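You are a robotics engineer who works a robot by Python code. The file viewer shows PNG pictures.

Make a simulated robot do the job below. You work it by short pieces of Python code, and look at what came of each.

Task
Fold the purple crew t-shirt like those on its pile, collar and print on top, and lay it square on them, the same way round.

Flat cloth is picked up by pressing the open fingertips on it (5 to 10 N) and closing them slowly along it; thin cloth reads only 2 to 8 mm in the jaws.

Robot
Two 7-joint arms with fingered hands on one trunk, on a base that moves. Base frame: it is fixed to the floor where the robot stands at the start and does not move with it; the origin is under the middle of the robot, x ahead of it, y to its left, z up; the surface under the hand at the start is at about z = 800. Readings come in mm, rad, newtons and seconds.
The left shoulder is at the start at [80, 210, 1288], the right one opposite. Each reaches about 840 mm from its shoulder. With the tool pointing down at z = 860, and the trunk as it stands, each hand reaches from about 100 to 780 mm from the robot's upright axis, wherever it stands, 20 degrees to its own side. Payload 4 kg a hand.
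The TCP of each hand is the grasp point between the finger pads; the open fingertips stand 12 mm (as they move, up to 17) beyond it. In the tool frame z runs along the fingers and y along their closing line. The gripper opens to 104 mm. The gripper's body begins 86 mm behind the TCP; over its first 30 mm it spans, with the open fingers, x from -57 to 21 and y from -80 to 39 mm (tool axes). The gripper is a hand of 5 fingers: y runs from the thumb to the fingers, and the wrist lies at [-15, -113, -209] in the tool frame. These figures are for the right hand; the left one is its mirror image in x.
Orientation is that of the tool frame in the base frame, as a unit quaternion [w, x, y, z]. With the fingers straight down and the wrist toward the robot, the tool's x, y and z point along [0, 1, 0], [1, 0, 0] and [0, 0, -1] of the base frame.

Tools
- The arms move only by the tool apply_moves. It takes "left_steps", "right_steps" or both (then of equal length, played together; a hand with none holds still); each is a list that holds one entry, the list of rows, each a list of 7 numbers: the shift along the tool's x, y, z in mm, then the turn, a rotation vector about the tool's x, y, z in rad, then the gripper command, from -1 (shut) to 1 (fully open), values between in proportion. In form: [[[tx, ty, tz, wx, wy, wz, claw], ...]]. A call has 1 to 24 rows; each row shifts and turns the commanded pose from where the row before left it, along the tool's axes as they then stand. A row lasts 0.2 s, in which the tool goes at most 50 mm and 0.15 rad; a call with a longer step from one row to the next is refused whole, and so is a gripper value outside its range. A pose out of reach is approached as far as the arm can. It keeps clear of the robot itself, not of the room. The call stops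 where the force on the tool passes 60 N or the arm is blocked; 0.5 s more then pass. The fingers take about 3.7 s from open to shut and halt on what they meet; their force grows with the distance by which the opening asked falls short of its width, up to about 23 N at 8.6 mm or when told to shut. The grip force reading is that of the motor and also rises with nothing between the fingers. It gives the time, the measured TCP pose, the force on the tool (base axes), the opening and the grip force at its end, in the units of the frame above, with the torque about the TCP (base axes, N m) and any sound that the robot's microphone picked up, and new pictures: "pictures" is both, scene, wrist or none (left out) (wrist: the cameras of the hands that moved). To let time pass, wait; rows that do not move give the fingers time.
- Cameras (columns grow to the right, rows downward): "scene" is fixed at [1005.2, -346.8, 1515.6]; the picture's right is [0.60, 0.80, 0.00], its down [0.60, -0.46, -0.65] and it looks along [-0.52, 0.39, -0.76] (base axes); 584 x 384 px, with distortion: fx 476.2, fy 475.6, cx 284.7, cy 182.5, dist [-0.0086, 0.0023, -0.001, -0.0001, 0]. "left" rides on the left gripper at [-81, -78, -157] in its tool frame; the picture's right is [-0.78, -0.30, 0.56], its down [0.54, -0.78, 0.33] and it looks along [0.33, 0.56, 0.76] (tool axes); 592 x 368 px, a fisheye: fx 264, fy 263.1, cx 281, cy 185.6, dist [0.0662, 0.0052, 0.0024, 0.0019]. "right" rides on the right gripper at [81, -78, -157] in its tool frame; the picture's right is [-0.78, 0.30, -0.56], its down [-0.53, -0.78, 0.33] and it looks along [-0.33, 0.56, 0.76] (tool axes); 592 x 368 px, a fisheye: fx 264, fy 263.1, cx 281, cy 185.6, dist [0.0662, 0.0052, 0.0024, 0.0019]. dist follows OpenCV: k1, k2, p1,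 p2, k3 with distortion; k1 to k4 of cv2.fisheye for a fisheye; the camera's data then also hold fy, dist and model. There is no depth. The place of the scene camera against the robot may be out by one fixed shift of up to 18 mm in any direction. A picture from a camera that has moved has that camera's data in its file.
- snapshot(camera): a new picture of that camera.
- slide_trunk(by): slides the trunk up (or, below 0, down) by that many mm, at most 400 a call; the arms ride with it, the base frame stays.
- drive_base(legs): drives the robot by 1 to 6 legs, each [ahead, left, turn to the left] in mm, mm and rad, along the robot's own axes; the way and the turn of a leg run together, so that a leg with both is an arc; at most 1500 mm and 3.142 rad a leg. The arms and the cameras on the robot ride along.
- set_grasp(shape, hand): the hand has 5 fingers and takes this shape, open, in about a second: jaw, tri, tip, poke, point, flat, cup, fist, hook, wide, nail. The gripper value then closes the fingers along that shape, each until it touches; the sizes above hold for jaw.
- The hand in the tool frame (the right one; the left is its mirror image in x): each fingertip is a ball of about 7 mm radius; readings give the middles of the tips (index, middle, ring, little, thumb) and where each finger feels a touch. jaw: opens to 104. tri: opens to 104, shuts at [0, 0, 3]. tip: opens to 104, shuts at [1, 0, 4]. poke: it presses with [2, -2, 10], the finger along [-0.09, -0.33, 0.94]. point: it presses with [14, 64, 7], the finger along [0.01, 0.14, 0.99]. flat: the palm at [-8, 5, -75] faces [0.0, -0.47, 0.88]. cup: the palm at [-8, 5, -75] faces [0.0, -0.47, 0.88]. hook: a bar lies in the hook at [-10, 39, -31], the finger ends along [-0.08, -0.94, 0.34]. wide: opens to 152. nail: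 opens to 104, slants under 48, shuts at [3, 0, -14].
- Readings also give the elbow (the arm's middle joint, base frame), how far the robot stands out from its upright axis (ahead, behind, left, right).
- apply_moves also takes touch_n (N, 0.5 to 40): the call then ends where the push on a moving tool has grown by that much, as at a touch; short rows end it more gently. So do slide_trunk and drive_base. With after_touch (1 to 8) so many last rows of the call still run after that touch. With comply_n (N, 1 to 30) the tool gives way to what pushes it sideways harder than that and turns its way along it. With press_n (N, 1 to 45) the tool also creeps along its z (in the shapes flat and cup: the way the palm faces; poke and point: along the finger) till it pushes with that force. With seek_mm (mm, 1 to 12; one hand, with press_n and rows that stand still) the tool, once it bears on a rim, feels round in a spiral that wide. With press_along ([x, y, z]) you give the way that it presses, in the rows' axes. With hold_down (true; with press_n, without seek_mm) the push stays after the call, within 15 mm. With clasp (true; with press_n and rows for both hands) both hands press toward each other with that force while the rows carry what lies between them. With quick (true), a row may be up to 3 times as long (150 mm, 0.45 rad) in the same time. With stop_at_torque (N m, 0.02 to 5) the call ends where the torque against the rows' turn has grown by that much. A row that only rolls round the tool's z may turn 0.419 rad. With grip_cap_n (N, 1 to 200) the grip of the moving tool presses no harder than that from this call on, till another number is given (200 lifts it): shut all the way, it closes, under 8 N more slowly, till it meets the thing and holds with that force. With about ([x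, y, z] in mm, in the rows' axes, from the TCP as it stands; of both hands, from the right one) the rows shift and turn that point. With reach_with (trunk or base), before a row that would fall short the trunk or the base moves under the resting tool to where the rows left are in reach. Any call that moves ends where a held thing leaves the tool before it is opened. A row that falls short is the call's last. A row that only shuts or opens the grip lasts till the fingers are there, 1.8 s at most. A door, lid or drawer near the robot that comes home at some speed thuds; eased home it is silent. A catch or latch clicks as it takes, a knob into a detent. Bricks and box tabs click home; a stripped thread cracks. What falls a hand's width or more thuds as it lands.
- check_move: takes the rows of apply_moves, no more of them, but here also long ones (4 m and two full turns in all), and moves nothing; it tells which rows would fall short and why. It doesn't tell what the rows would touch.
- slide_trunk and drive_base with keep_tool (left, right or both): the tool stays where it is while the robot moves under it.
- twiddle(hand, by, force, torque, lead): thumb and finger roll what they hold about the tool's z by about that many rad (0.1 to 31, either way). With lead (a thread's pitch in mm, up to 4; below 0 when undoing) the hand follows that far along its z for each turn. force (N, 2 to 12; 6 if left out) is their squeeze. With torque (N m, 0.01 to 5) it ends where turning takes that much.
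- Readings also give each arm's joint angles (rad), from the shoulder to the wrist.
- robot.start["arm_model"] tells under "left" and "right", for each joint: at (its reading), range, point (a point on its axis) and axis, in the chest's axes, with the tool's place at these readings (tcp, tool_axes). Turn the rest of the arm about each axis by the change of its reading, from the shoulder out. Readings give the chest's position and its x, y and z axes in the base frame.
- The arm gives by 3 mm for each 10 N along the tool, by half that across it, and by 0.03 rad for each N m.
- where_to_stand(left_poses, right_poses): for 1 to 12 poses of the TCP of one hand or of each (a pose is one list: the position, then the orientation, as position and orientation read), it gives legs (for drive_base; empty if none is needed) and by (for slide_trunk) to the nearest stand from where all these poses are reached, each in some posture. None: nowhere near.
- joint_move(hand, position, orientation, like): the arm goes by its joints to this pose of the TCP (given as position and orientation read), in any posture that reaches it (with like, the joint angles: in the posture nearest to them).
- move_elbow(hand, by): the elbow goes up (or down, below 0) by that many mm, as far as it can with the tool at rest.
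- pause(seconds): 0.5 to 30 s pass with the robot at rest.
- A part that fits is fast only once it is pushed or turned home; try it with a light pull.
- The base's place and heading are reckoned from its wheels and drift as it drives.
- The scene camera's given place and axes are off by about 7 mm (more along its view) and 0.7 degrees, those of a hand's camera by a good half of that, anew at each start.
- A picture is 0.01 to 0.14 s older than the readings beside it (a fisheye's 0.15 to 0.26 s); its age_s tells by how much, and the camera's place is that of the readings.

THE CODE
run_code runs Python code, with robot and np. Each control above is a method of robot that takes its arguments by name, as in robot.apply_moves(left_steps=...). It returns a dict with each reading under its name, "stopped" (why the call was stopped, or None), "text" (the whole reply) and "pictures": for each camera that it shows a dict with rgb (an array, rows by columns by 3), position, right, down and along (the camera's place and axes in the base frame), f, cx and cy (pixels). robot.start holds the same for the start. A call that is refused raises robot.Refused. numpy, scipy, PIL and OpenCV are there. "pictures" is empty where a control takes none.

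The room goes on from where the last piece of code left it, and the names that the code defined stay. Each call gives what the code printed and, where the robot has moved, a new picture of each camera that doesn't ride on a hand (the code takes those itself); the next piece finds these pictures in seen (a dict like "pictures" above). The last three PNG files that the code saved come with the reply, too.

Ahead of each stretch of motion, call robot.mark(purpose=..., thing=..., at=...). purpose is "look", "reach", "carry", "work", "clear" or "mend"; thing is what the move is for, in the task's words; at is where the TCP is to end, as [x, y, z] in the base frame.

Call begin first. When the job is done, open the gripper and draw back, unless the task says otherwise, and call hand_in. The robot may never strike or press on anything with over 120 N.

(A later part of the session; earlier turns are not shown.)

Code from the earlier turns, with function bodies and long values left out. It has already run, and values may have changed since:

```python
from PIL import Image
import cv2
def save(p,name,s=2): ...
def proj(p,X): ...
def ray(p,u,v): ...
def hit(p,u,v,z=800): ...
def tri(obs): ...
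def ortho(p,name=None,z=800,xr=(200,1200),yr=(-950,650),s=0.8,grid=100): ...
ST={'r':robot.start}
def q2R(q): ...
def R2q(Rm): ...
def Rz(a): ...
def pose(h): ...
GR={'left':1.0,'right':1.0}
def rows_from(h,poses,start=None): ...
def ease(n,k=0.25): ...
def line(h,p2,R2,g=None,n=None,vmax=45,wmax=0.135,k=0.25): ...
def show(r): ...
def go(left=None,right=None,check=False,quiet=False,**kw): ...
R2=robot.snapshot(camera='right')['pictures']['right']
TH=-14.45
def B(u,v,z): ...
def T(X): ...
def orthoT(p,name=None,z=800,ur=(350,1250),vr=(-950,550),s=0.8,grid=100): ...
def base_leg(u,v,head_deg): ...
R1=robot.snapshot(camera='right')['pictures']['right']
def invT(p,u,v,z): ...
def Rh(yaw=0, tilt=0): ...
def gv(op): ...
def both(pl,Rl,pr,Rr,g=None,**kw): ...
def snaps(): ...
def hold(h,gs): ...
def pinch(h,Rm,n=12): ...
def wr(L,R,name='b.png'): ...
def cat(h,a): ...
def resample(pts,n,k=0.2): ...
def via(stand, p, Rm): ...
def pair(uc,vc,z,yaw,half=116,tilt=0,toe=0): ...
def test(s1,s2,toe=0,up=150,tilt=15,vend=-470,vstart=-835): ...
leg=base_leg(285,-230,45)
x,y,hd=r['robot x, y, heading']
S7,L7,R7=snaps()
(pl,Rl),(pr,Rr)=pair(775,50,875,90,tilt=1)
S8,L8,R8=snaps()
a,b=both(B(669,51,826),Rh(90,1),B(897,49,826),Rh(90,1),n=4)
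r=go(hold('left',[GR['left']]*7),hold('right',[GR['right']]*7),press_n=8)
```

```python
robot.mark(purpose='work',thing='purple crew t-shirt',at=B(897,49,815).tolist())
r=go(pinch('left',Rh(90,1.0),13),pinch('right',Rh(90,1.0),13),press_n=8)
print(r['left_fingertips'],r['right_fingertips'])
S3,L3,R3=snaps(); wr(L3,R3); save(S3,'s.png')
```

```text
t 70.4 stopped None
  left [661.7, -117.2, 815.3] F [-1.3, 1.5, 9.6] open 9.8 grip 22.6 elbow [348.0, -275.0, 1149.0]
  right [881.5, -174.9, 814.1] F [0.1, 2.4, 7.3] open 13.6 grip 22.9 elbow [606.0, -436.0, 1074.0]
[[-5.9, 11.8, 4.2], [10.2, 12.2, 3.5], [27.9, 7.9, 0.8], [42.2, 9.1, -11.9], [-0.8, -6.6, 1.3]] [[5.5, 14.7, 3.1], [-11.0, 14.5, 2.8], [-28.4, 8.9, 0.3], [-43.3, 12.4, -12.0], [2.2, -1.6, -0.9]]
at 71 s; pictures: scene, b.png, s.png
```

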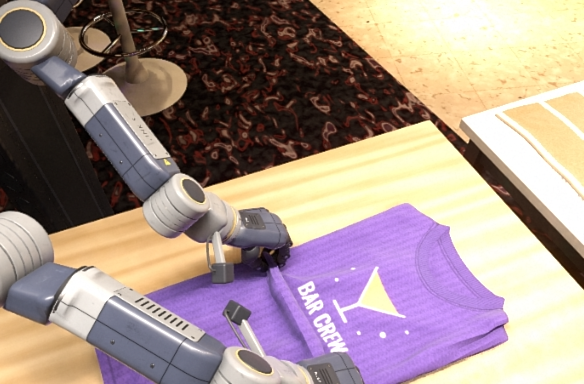

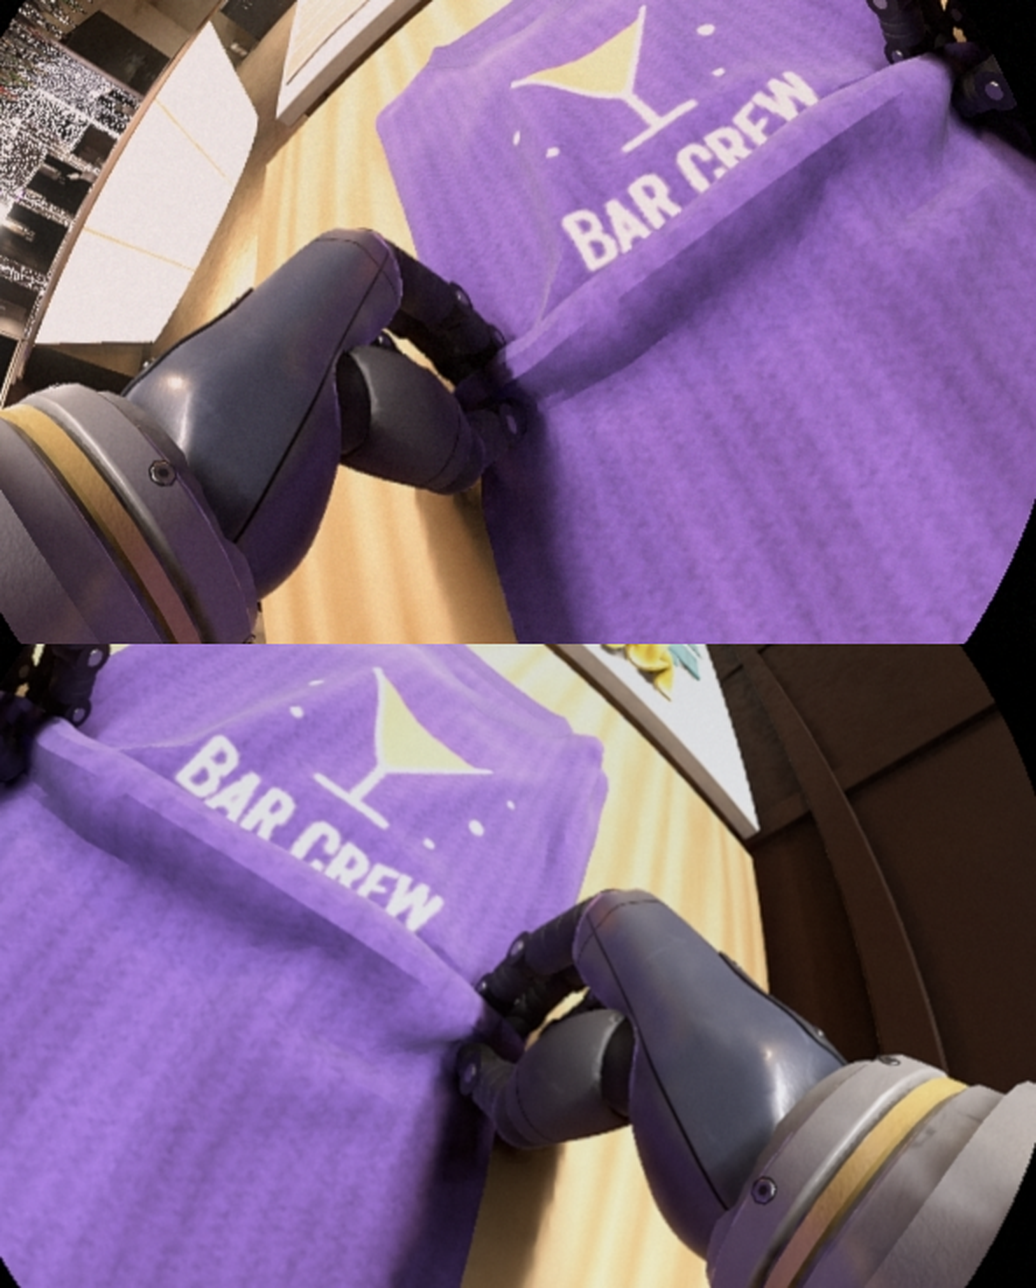

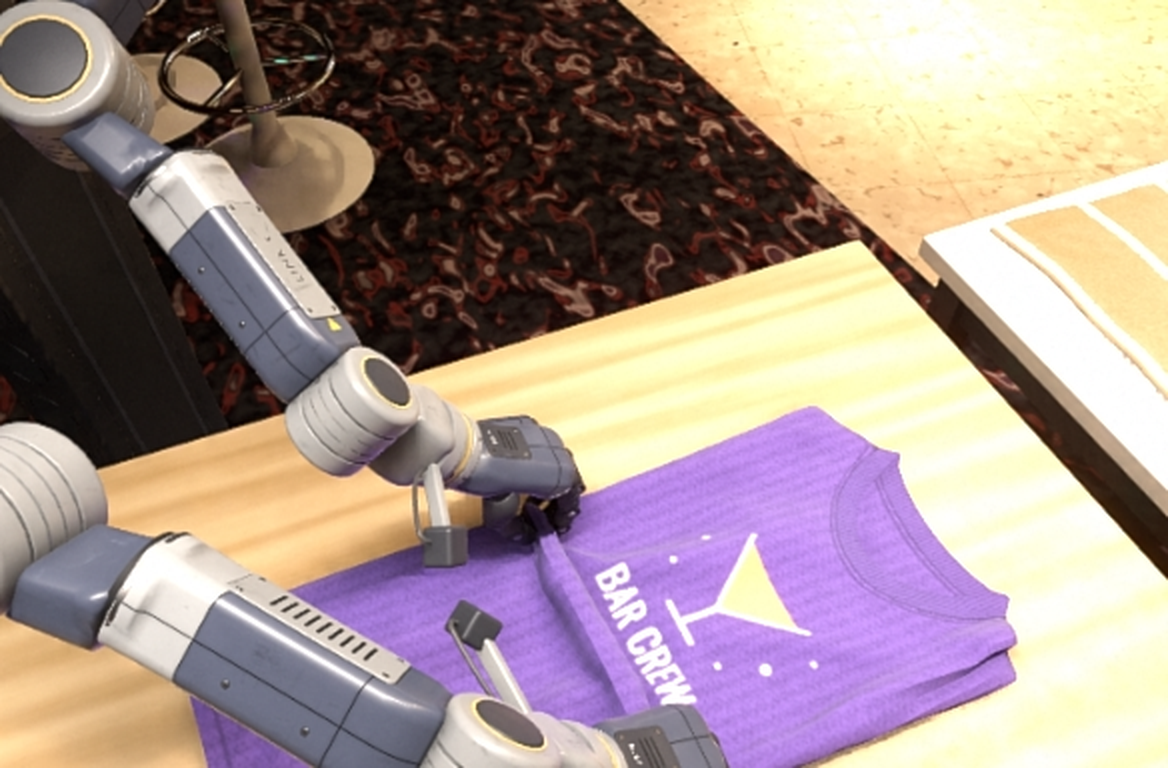

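```python
hs=np.linspace(0,255,30)
pts=resample(np.c_[np.minimum(hs/30,1),cat(hs,60)*0.75,hs],16); print(pts[-1])
a=[(B(669-w,51+d,815+h),Rh(90,1),-1) for w,d,h in pts]
b=[(B(897+w,49+d,815+h),Rh(90,1),-1) for w,d,h in pts]
c=go(a,b,check=True)
if 'every row is in reach' in c['text']:
    robot.mark(purpose='work',thing='purple crew t-shirt',at=(b[-1][0]+[0,0,150]).tolist())
    r=go(a,b)
    if r['stopped'] is None and min(r['left_opening'],r['right_opening'])>2:
        r=robot.slide_trunk(by=150); ST['r']=r; show(r)
    S3,L3,R3=snaps(); wr(L3,R3); save(S3,'s.png')
```

```text
[  1.         126.52663604 255.        ]
every row is in reach
left fingertips at the last pose, as now bent (base frame): [[701.0, 16.0, 1061.0], [684.0, 21.0, 1062.0], [666.0, 19.0, 1064.0], [652.0, 26.0, 1078.0], [692.0, -2.0, 1064.0]]
right fingertips at the last pose, as now bent (base frame): [[911.0, -37.0, 1060.0], [927.0, -42.0, 1060.0], [942.0, -51.0, 1063.0], [958.0, -52.0, 1075.0], [911.0, -54.0, 1064.0]]
t 75.0 stopped None
  left [691.8, 5.7, 1064.6] F [0.5, 0.4, 0.4] open 1.8 grip 23.3 elbow [400.0, -277.0, 1292.0]
  right [913.0, -52.5, 1063.5] F [-1.7, 1.7, 0.3] open 7.0 grip 23.0 elbow [676.0, -362.0, 1198.1]
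at 75 s; pictures: scene, b.png, s.png
```

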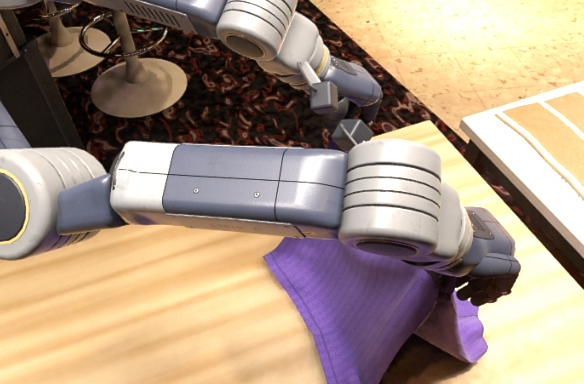

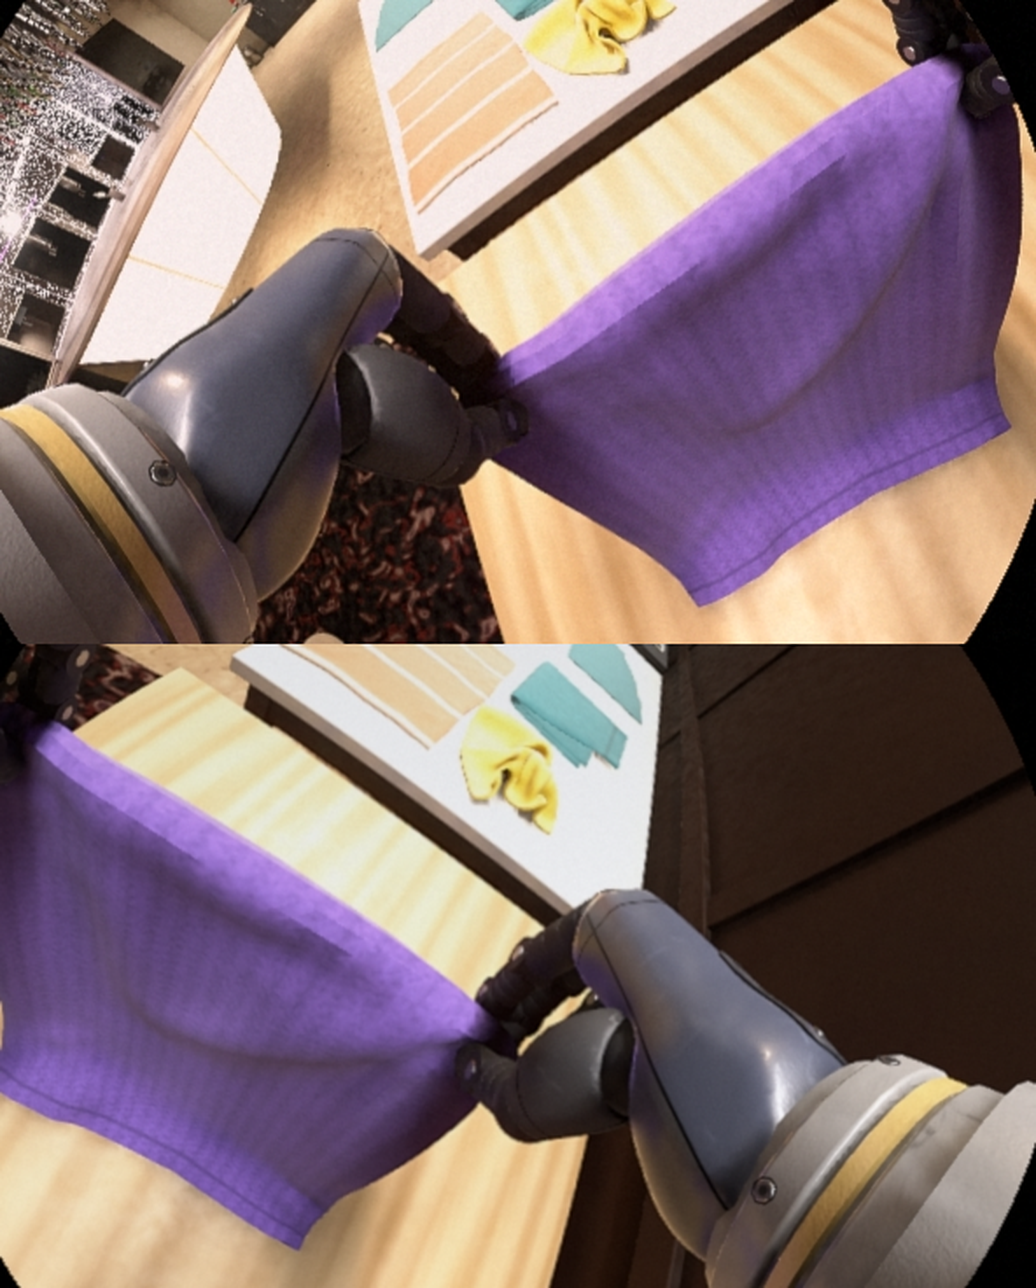

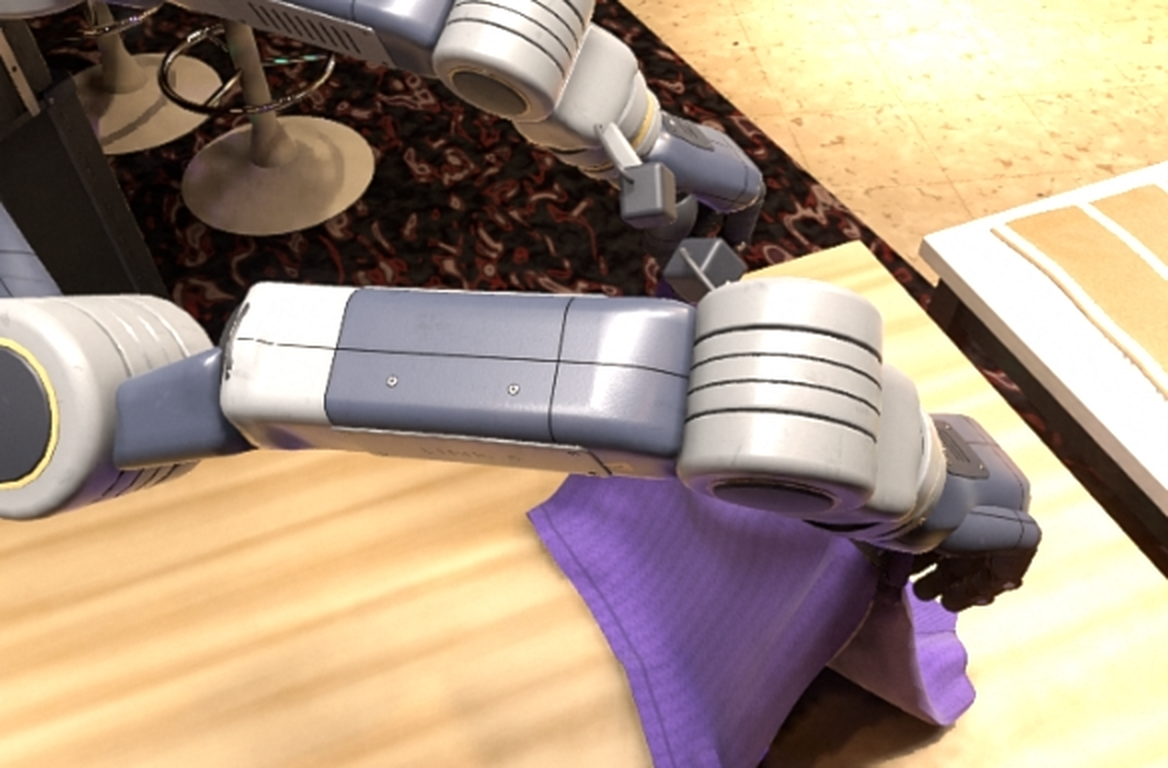

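```python
print(r['left_fingertips'],r['right_fingertips'])
def gam(im,g=0.5): return (255*(im/255.)**g).astype(np.uint8)
A=cv2.resize(gam(L3['rgb'][150:300,210:380]),None,fx=4,fy=4,interpolation=cv2.INTER_CUBIC)
Bb=cv2.resize(gam(R3['rgb'][150:300,210:380]),None,fx=4,fy=4,interpolation=cv2.INTER_CUBIC)
C=cv2.resize(gam(R3['rgb'][0:100,0:113]),(680,600),interpolation=cv2.INTER_CUBIC)
D=cv2.resize(gam(L3['rgb'][0:100,479:592]),(680,600),interpolation=cv2.INTER_CUBIC)
Image.fromarray(np.vstack([np.hstack([A,Bb]),np.hstack([C,D])])).save('a.png')
```

```text
[[-1.4, 11.6, 5.3], [10.1, 9.0, 2.5], [28.5, 2.6, 0.7], [42.7, 4.9, -12.3], [-0.7, -6.8, 2.2]] [[5.4, 15.6, 4.0], [-11.2, 12.3, 4.5], [-28.0, 6.6, 0.0], [-42.9, 7.8, -11.9], [2.5, -3.3, 0.4]]
at 75 s; pictures: a.png
```

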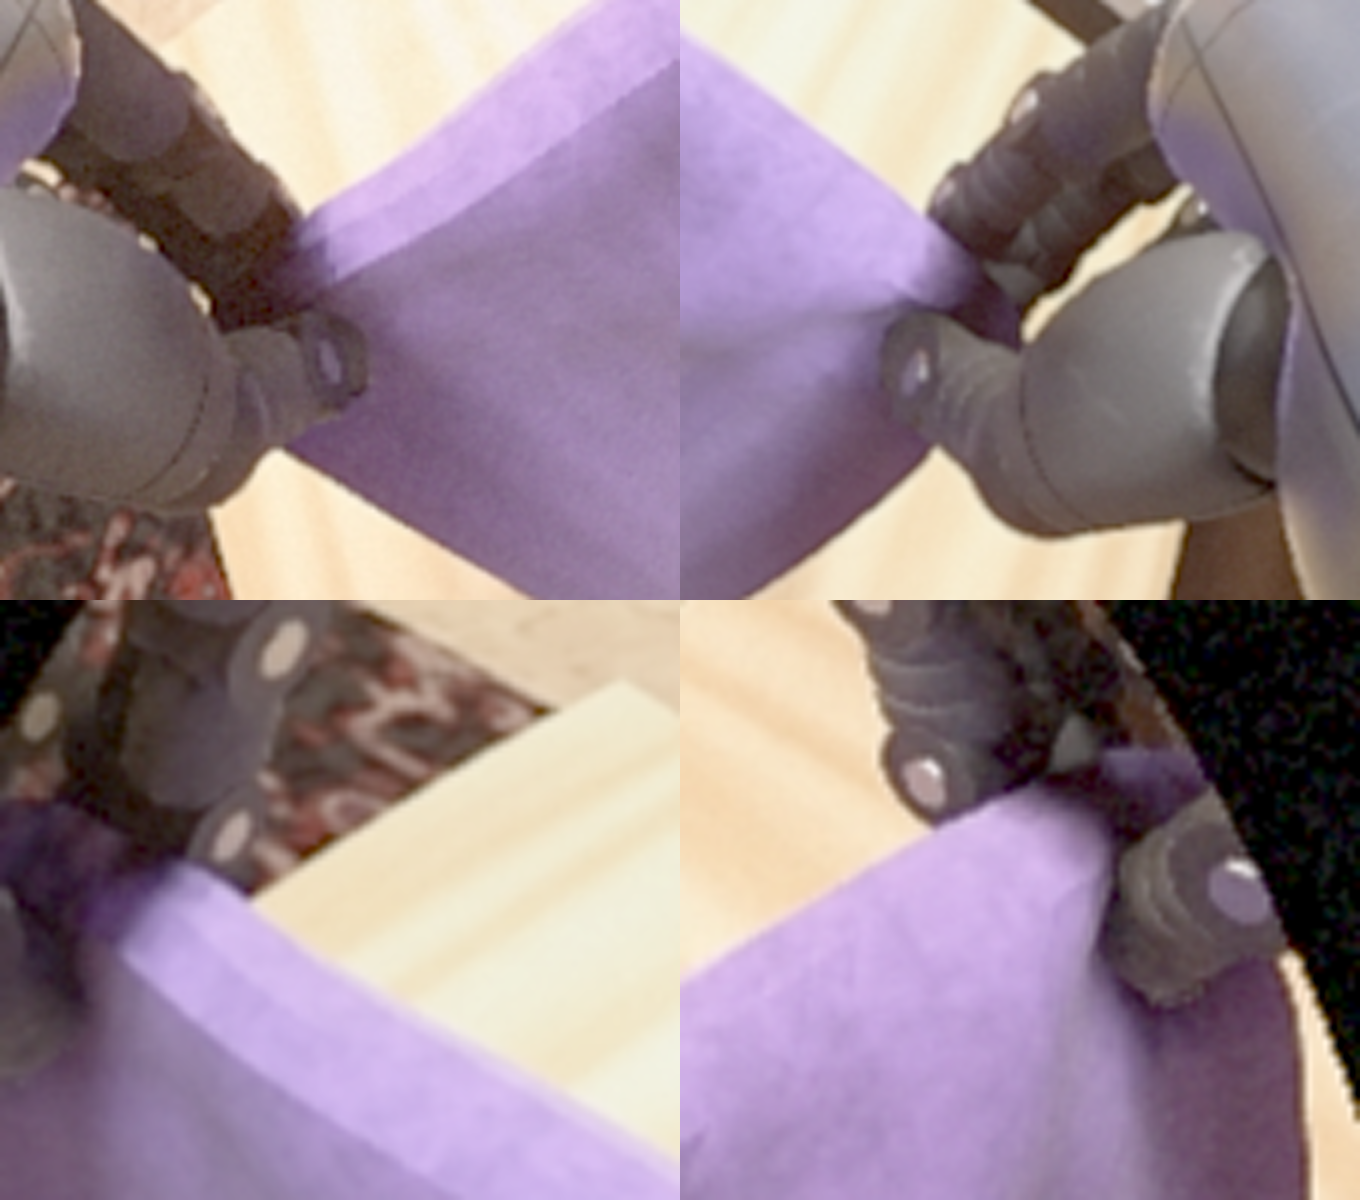

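```python
robot.mark(purpose='carry',thing='purple crew t-shirt',at=(pose('right')[0]+[0,0,150]).tolist())
r=robot.slide_trunk(by=150); ST['r']=r; show(r)
print(r['left_fingertips'],r['right_fingertips'])
S3,L3,R3=snaps(); wr(L3,R3); save(S3,'s.png')
```

```text
t 77.4 stopped None
  left [692.0, 5.5, 1213.8] F [1.0, 0.2, -1.4] open 1.8 grip 22.8 elbow [399.0, -277.0, 1442.0]
  right [913.8, -52.7, 1212.7] F [-1.8, 1.8, -1.6] open 7.0 grip 23.4 elbow [676.0, -363.0, 1350.0]
[[-1.4, 11.6, 5.3], [10.1, 9.0, 2.5], [28.5, 2.6, 0.7], [42.7, 4.9, -12.3], [-0.7, -6.8, 2.2]] [[5.4, 15.6, 4.0], [-11.2, 12.3, 4.5], [-28.0, 6.6, 0.0], [-42.9, 7.8, -11.9], [2.5, -3.3, 0.4]]
at 78 s; pictures: scene, b.png, s.png
```

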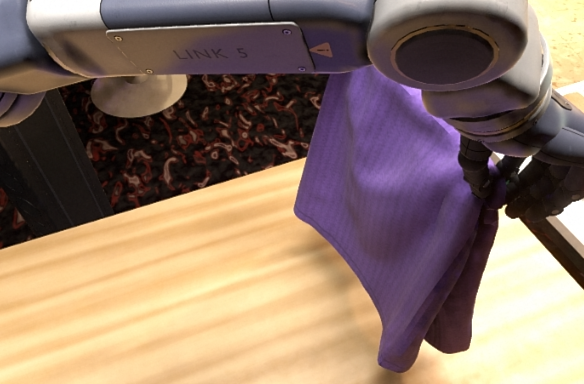

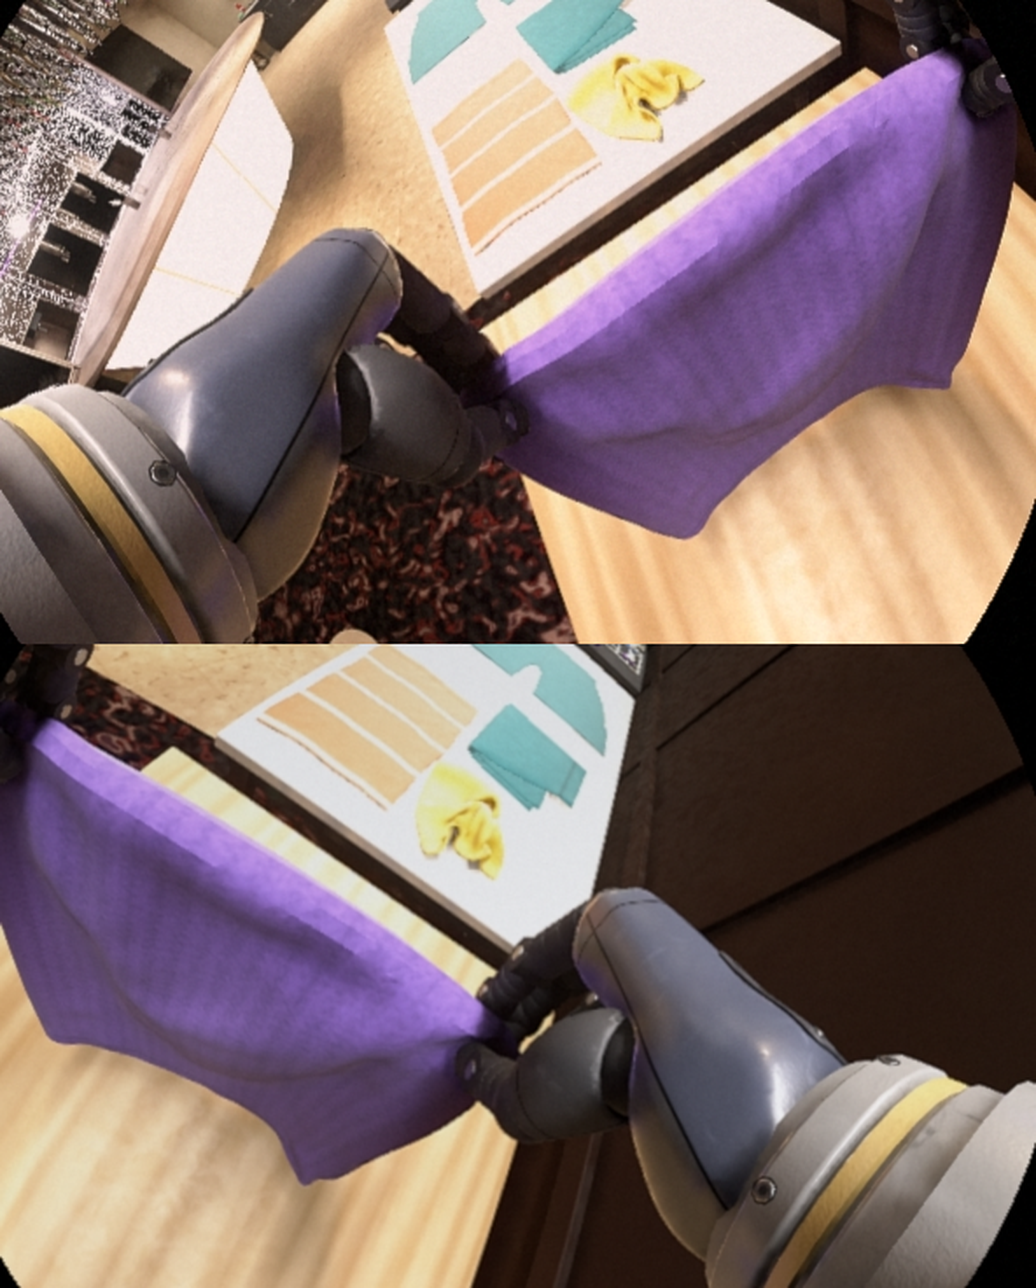

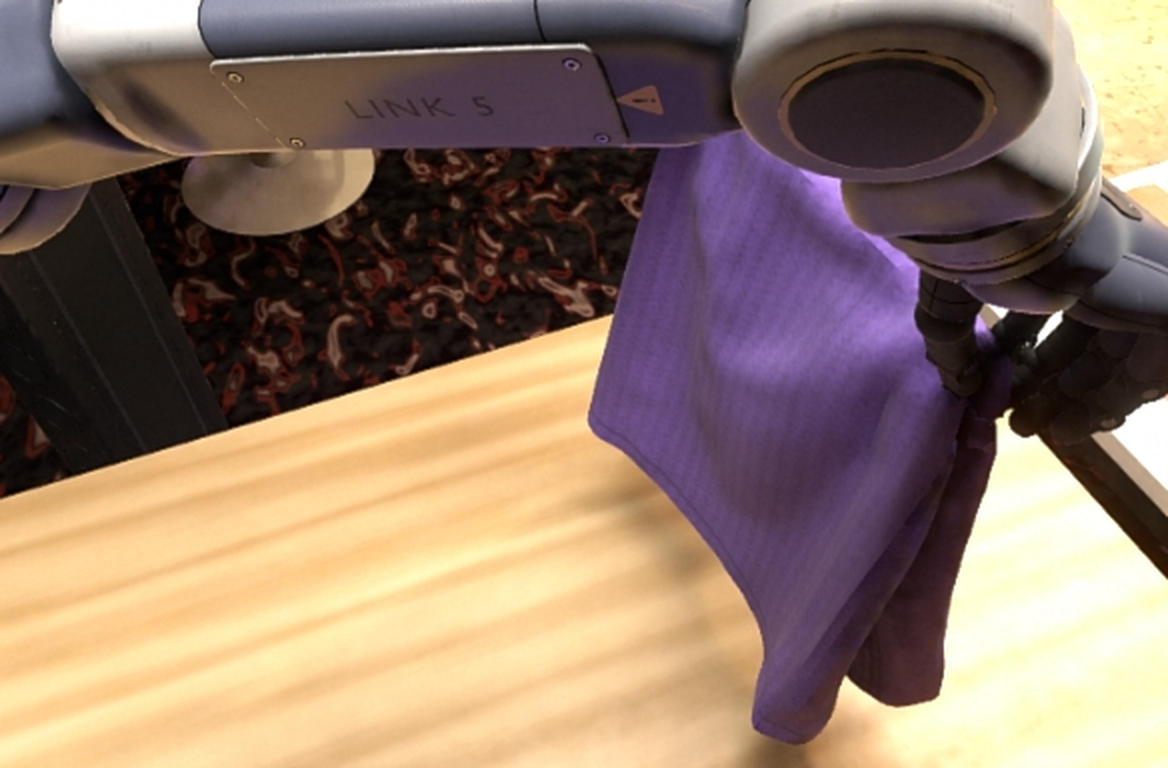

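```python
def tr(o):
    X,res=tri(o); print(np.round(T(X)),res)
tr([(L3,695/1.75,538/1.75),(R3,52/1.75,396/1.75),(S3,590/2,425/2)])
tr([(L3,950/1.75,387/1.75),(R3,305/1.75,541/1.75),(S3,757/2,730/2)])
tr([(L3,850/1.75,398/1.75),(R3,190/1.75,440/1.75),(S3,715/2,545/2)])
print(T(pose('left')[0]),T(pose('right')[0]))
x,y,hd=ST['r']['robot x, y, heading']; print(T([x,y,0]),np.degrees(hd)-TH, r['trunk travel left (down, up)'])
print(r['text'])
```

```text
[661. 105. 933.] [array([-1.3,  2.2]), array([-1.6,  1.9]), array([4.4, 0.8])]
[913. 106. 936.] [array([-1. ,  3.3]), array([0.1, 1.9]), array([ 5.1, -0.4])]
[809. 131. 995.] [array([-7.9, 14.7]), array([13.1, 10.8]), array([ 8.8, -8.7])]
[ 668.73666976  178.00425985 1213.8       ] [ 898.04313679  176.99224407 1212.7       ]
[ 285.20827101 -218.75054776    0.        ] 43.49896021313273 [-814.0, 26.0]
t: 77.4
left_position: [692.0, 5.5, 1213.8]
left_orientation: [-0.003, 0.124, 0.992, 0.009]
left_wrist_force: [1.0, 0.2, -1.4]
left_torque: [0.06, 0.01, 0.09]
left_opening: 1.8
left_grasp_force: 22.8
left_shape: jaw
left_fingertips: [[-1.4, 11.6, 5.3], [10.1, 9.0, 2.5], [28.5, 2.6, 0.7], [42.7, 4.9, -12.3], [-0.7, -6.8, 2.2]]
left_joint angles: [-1.246, 1.58, 1.653, 1.279, -2.126, -1.054, 0.937]
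left_elbow: [399.0, -277.0, 1442.0]
right_position: [913.8, -52.7, 1212.7]
right_orientation: [-0.001, 0.126, 0.992, 0.005]
right_wrist_force: [-1.8, 1.8, -1.6]
right_torque: [-0.28, -0.11, -0.2]
right_opening: 7.0
right_grasp_force: 23.4
right_shape: jaw
right_fingertips: [[5.4, 15.6, 4.0], [-11.2, 12.3, 4.5], [-28.0, 6.6, 0.0], [-42.9, 7.8, -11.9], [2.5, -3.3, 0.4]]
right_joint angles: [0.237, 1.319, -0.761, 0.592, 1.145, -1.23, -0.674]
right_elbow: [676.0, -363.0, 1350.0]
trunk travel left (down, up): [-814.0, 26.0]
robot x, y, heading: [221.6, -283.0, 0.507]
stands out: [780.0, 270.0, 290.0, 360.0]
chest position: [228.5, -282.6, 1442.2]
chest axes: [[0.872, 0.4895, -0.0035], [-0.4895, 0.872, 0.0013], [0.0037, 0.0005, 1.0]]
at 78 s; pictures: none, as the robot has not moved
```

```python
for x_,y_ in [(432,420),(520,545),(625,720)]: print('floor/wall',np.round(T(hit(R2,x_/2,y_/2,0))))
Image.fromarray(gam(R2['rgb'],0.45)).resize((1184,736)).save('a.png')
Image.fromarray(gam(R1['rgb'],0.45)).resize((1184,736)).save('b.png')
HALF=114.6
def carry_path(s2,vstart=-885,z=1225,tilt=20,n=18):
    l0,Rl0=pose('left');r0,Rr0=pose('right')
    (l1,Rl1),(r1,Rr1)=[via(s2,*q) for q in pair(612,vstart,z,-90,half=HALF,tilt=tilt)]
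    x,y,hd=ST['r']['robot x, y, heading']; yaw0=90; yaw1=-90-s2[2]+np.degrees(hd)-TH
    c0=T((l0+r0)/2);c1=T((l1+r1)/2)
    A=[];Bq=[]
    for f in ease(n,0.3):
        c=c0+(c1-c0)*f
        l,r_=pair(c[0],c[1],c[2],yaw0+(yaw1-yaw0)*f,half=HALF,tilt=1+(tilt-1)*f)
        A.append((*l,-1));Bq.append((*r_,-1))
    return A,Bq
for s2 in [(285,-280,-55),(285,-300,-55),(275,-290,-52),(285,-280,-60)]:
    A,Bq=carry_path(s2,n=8)
    for v,z,t in [(-880,1105,20),(-800,1105,20),(-715,1105,20),(-650,1040,18),(-560,950,16),(-470,862,15),(-450,930,0)]:
        l,r_=pair(612,v,z,-90,tilt=t,half=HALF);A.append((*via(s2,*l),-1));Bq.append((*via(s2,*r_),-1))
    c=robot.check_move(left_steps=[rows_from('left',A)],right_steps=[rows_from('right',Bq)])
    print(s2,'\n  ','\n   '.join(t[:170] for t in c['text'].split('\n') if 'fingertips' not in t))
```

```text
floor/wall [ 458. -943.    0.]
floor/wall [  62. -980.    0.]
floor/wall [-546. -960.    0.]
(285, -280, -55) 
   every row is in reach
(285, -300, -55) 
   every row is in reach
(275, -290, -52) 
   every row is in reach
(285, -280, -60) 
   every row is in reach
at 79 s; pictures: scene, a.png, b.png
```

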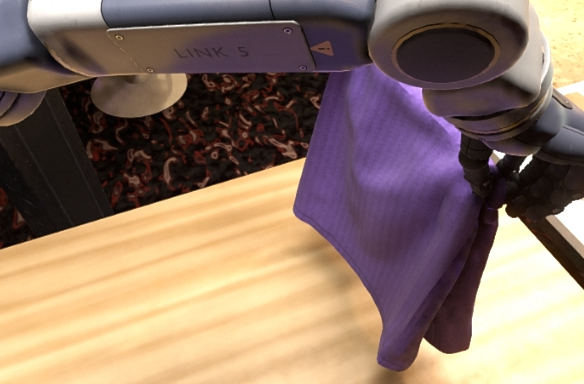

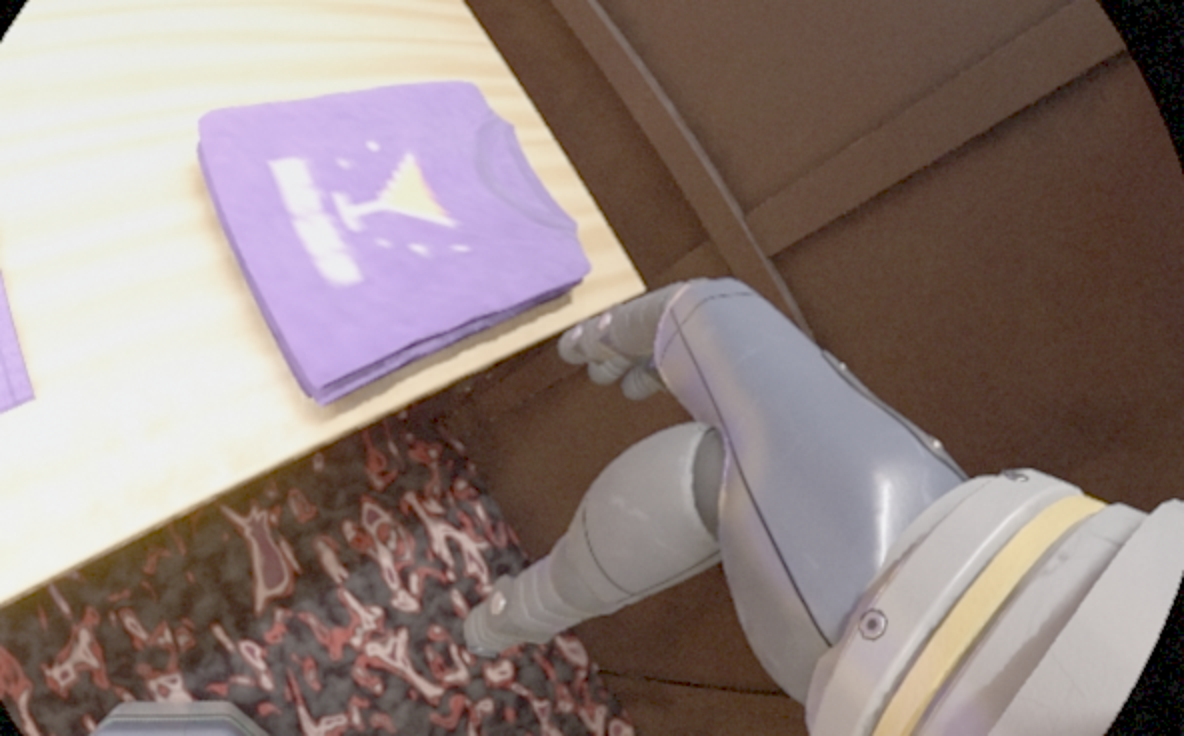

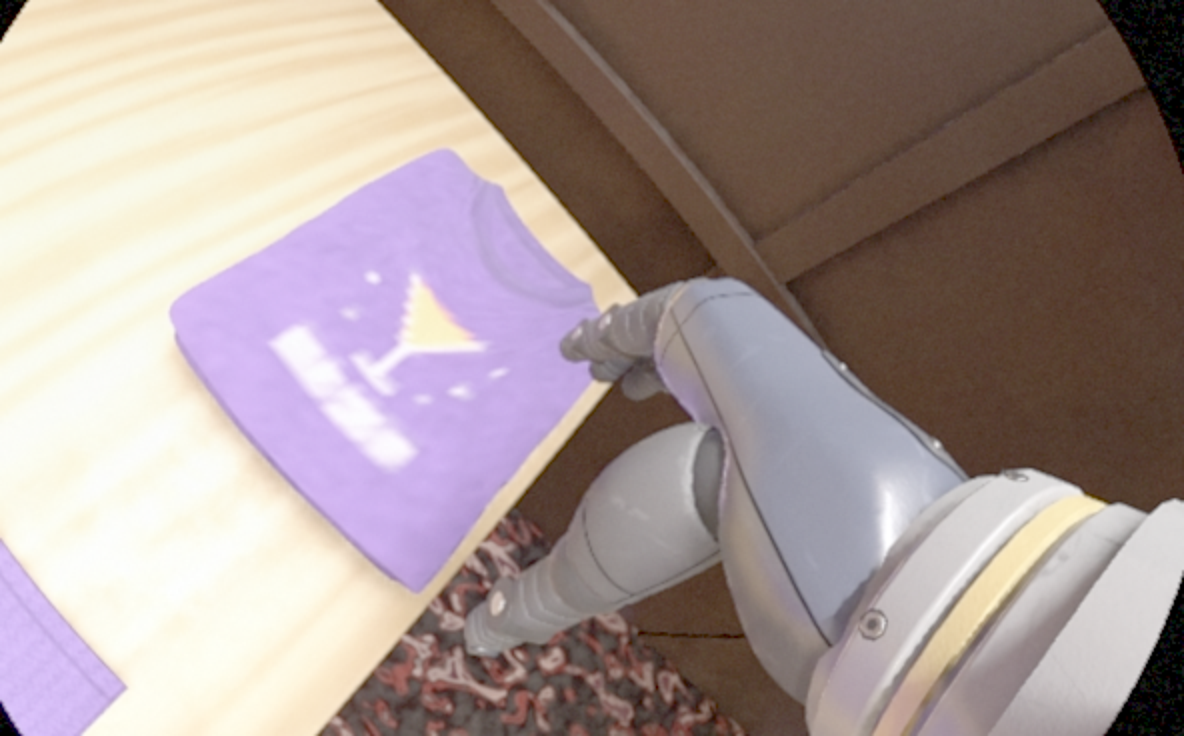

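```python
tr([(R2,747/2,220/2),(R1,757/2,243/2)])
tr([(R2,776/2,260/2),(R1,787/2,283/2)])
tr([(R2,710/2,240/2),(R1,718/2,268/2)])
tr([(R2,600/2,672/2),(R1,640/2,634/2)])
# lines of the rail: plane intersection
def plane(p,a,b):
    n=np.cross(ray(p,a[0]/2,a[1]/2),ray(p,b[0]/2,b[1]/2)); return n/np.linalg.norm(n)
for pt in [(600,20),(747,220)]:
    print([np.round(T(R2['position']+ray(R2,pt[0]/2,pt[1]/2)*t)) for t in (500,600,700)])
print(T(R2['position']),T(R1['position']))
```

```text
[  446. -1025.   926.] [array([ 0.5, -0.3]), array([-0.5,  0.4])]
[  380. -1020.   933.] [array([-0.2,  0.1]), array([ 0.2, -0.1])]
[  449. -1003.   871.] [array([-0.2,  0.1]), array([ 0.2, -0.1])]
[ -411. -1012.   -62.] [array([ 0.2, -0.1]), array([-0.2,  0.2])]
[array([ 634., -745., 1042.]), array([ 685., -823., 1005.]), array([ 735., -901.,  968.])]
[array([ 425., -809., 1022.]), array([ 434., -900.,  981.]), array([ 443., -990.,  940.])]
[ 381.99112592 -354.2874394  1225.8       ] [ 571.7475798  -383.35612033 1225.4       ]
at 79 s; pictures: none, as the robot has not moved
```

```python
s2=(285,-285,-55)
A,Bq=carry_path(s2,vstart=-865,z=1225,tilt=20,n=20)
c=go(A,Bq,check=True)
if 'every row is in reach' in c['text']:
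    robot.mark(purpose='carry',thing='purple crew t-shirt',at=B(497,-865,1225).tolist())
    r=go(A,Bq)
    print(r['left_fingertips'],r['right_fingertips'])
    S3,L3,R3=snaps(); wr(L3,R3); save(S3,'s.png')
```

```text
every row is in reach
left fingertips at the last pose, as now bent (base frame): [[857.0, 93.0, 1226.0], [854.0, 106.0, 1227.0], [850.0, 123.0, 1227.0], [849.0, 138.0, 1239.0], [838.0, 95.0, 1222.0]]
right fingertips at the last pose, as now bent (base frame): [[836.0, -128.0, 1227.0], [831.0, -144.0, 1226.0], [824.0, -160.0, 1228.0], [819.0, -175.0, 1240.0], [817.0, -129.0, 1225.0]]
t 83.8 stopped None
  left [844.0, 95.8, 1226.9] F [0.5, -0.3, -1.1] open 1.4 grip 22.8 elbow [487.0, -106.0, 1448.0]
  right [819.9, -131.3, 1226.1] F [-2.2, 1.2, -0.4] open 6.6 grip 23.0 elbow [617.0, -392.0, 1238.0]
[[-1.4, 11.6, 5.3], [10.1, 9.0, 2.5], [28.5, 2.6, 0.7], [42.7, 4.9, -12.3], [-3.5, -5.3, 1.6]] [[5.2, 14.4, 3.6], [-11.0, 14.1, 5.1], [-27.4, 5.1, 0.0], [-42.9, 7.8, -11.9], [-1.9, -1.4, -0.5]]
at 84 s; pictures: scene, b.png, s.png
```

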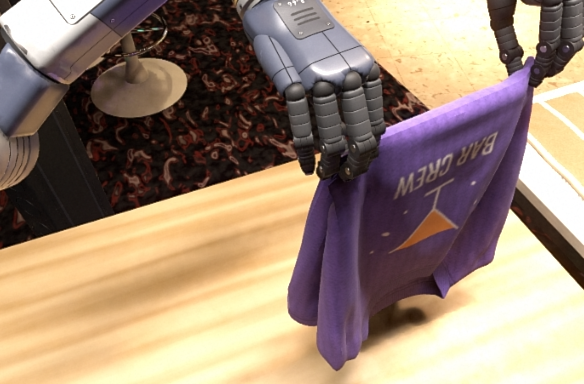

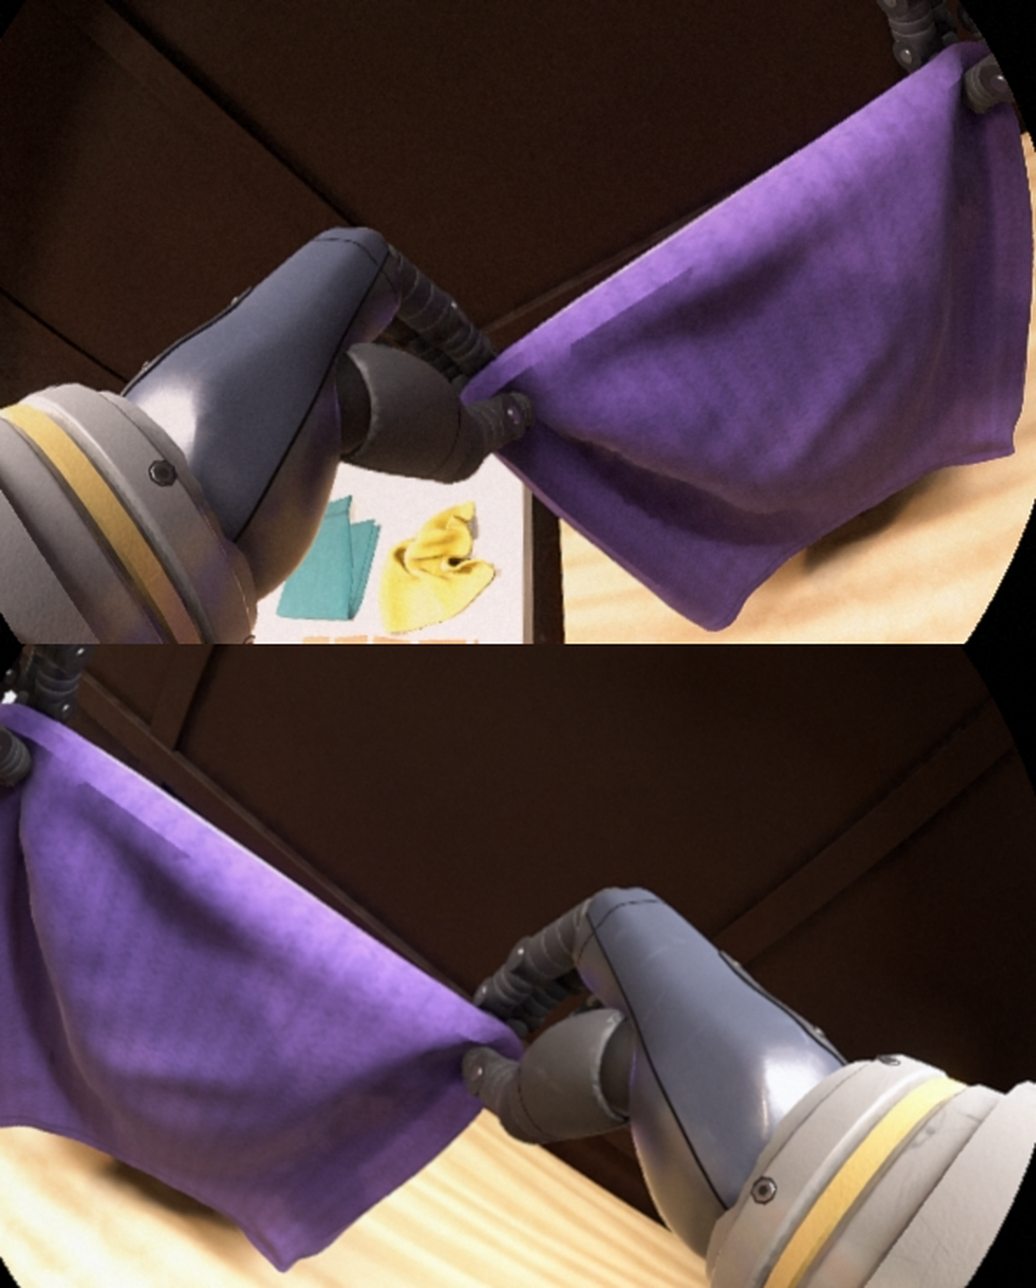

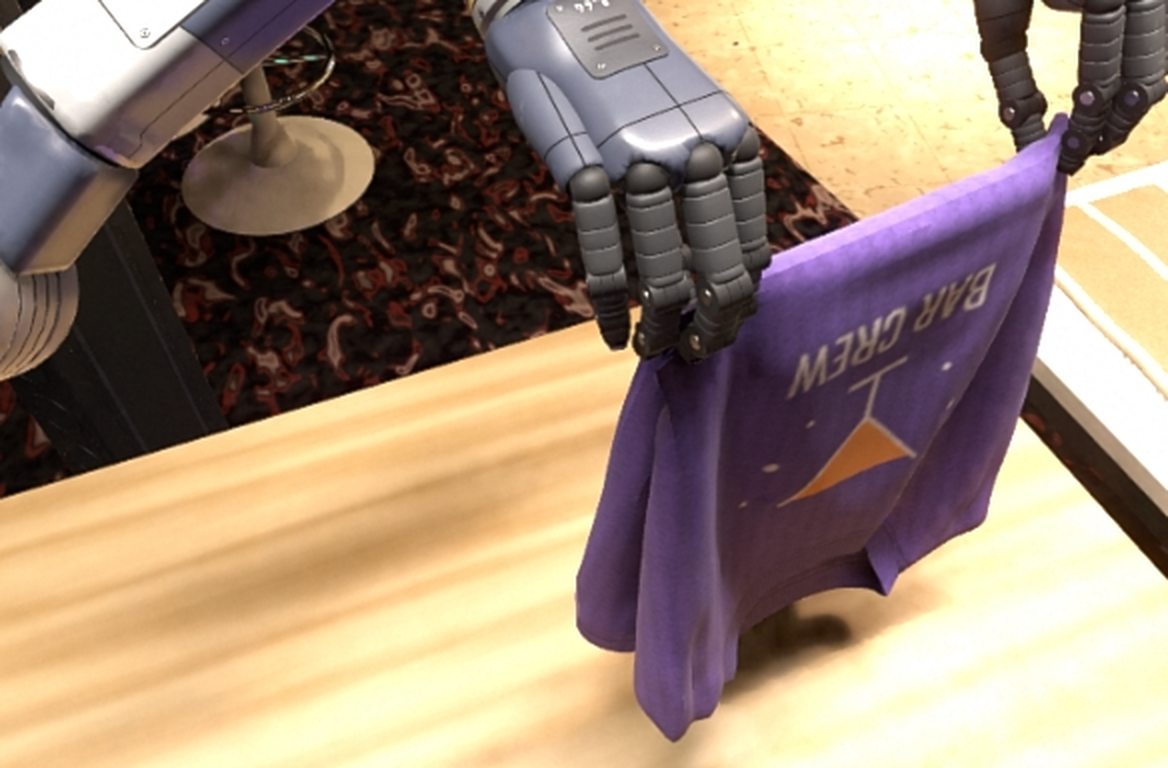

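```python
tr([(L3,718/1.75,630/1.75),(R3,0/1.75,482/1.75)])
tr([(L3,1013/1.75,452/1.75),(R3,285/1.75,627/1.75),(S3,580/2,632/2)])
print(T(pose('left')[0]),T(pose('right')[0]))
for nm,(x,y) in {'shR':(675,741),'collarL':(888,596),'shL':(985,525)}.items():
    print(nm,[np.round(T(hit(S3,x/2,y/2,z))) for z in (860,880,900,920)])
leg=base_leg(*s2); print(leg)
r=robot.drive_base(legs=[leg]); ST['r']=r; show(r); x,y,hd=r['robot x, y, heading']; print(T([x,y,0]),np.degrees(hd)-TH)
print(T(pose('left')[0]),T(pose('right')[0]),r['left_fingertips'],r['right_fingertips'])
S9,L9,R9=snaps(); wr(L9,R9)
a=orthoT(L9,z=832,ur=(380,860),vr=(-1000,-400),s=1.3,grid=50); b=orthoT(R9,z=832,ur=(380,860),vr=(-1000,-400),s=1.3,grid=50)
Image.fromarray(np.vstack([a,b])).save('a.png')
```

```text
[752. 331. 823.] [array([-0.4, -1.5]), array([-1.1,  1.3])]
[792.  32. 899.] [array([-3.7,  2.6]), array([ 3.6, -0.1]), array([-1.5, -1.4])]
[ 793.39525255  303.377015   1226.9       ] [ 826.72704523   77.44735428 1226.1       ]
shR [array([876.,  69., 860.]), array([882.,  64., 880.]), array([887.,  60., 900.]), array([893.,  55., 920.])]
collarL [array([841., 266., 860.]), array([848., 255., 880.]), array([855., 245., 900.]), array([861., 234., 920.])]
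shL [array([819., 373., 860.]), array([827., 360., 880.]), array([834., 346., 900.]), array([841., 332., 920.])]
[7.296693983974544, -74.81543841463483, -1.719131165510062]
t 89.2 stopped None
  left [521.2, -1001.7, 1226.7] F [-1.0, -1.4, -0.5] open 1.4 grip 22.6 elbow [355.9, -626.0, 1448.0]
  right [297.7, -954.4, 1225.9] F [0.6, 2.5, 0.0] open 5.6 grip 23.4 elbow [59.0, -725.0, 1238.0]
[ 287.70220823 -285.33455693    0.        ] -52.07040001468857
[ 754.67148925 -839.95432811 1226.7       ] [ 526.43873235 -849.9217088  1225.9       ] [[0.7, 11.2, 4.8], [10.9, 7.9, 2.9], [28.5, 2.6, 0.7], [42.7, 4.9, -12.3], [-5.6, -4.0, 1.8]] [[7.4, 11.3, 4.2], [-11.0, 14.1, 5.1], [-27.4, 5.1, 0.0], [-42.8, 6.9, -12.3], [-3.8, -1.5, -0.6]]
at 89 s; pictures: scene, b.png, a.png
```

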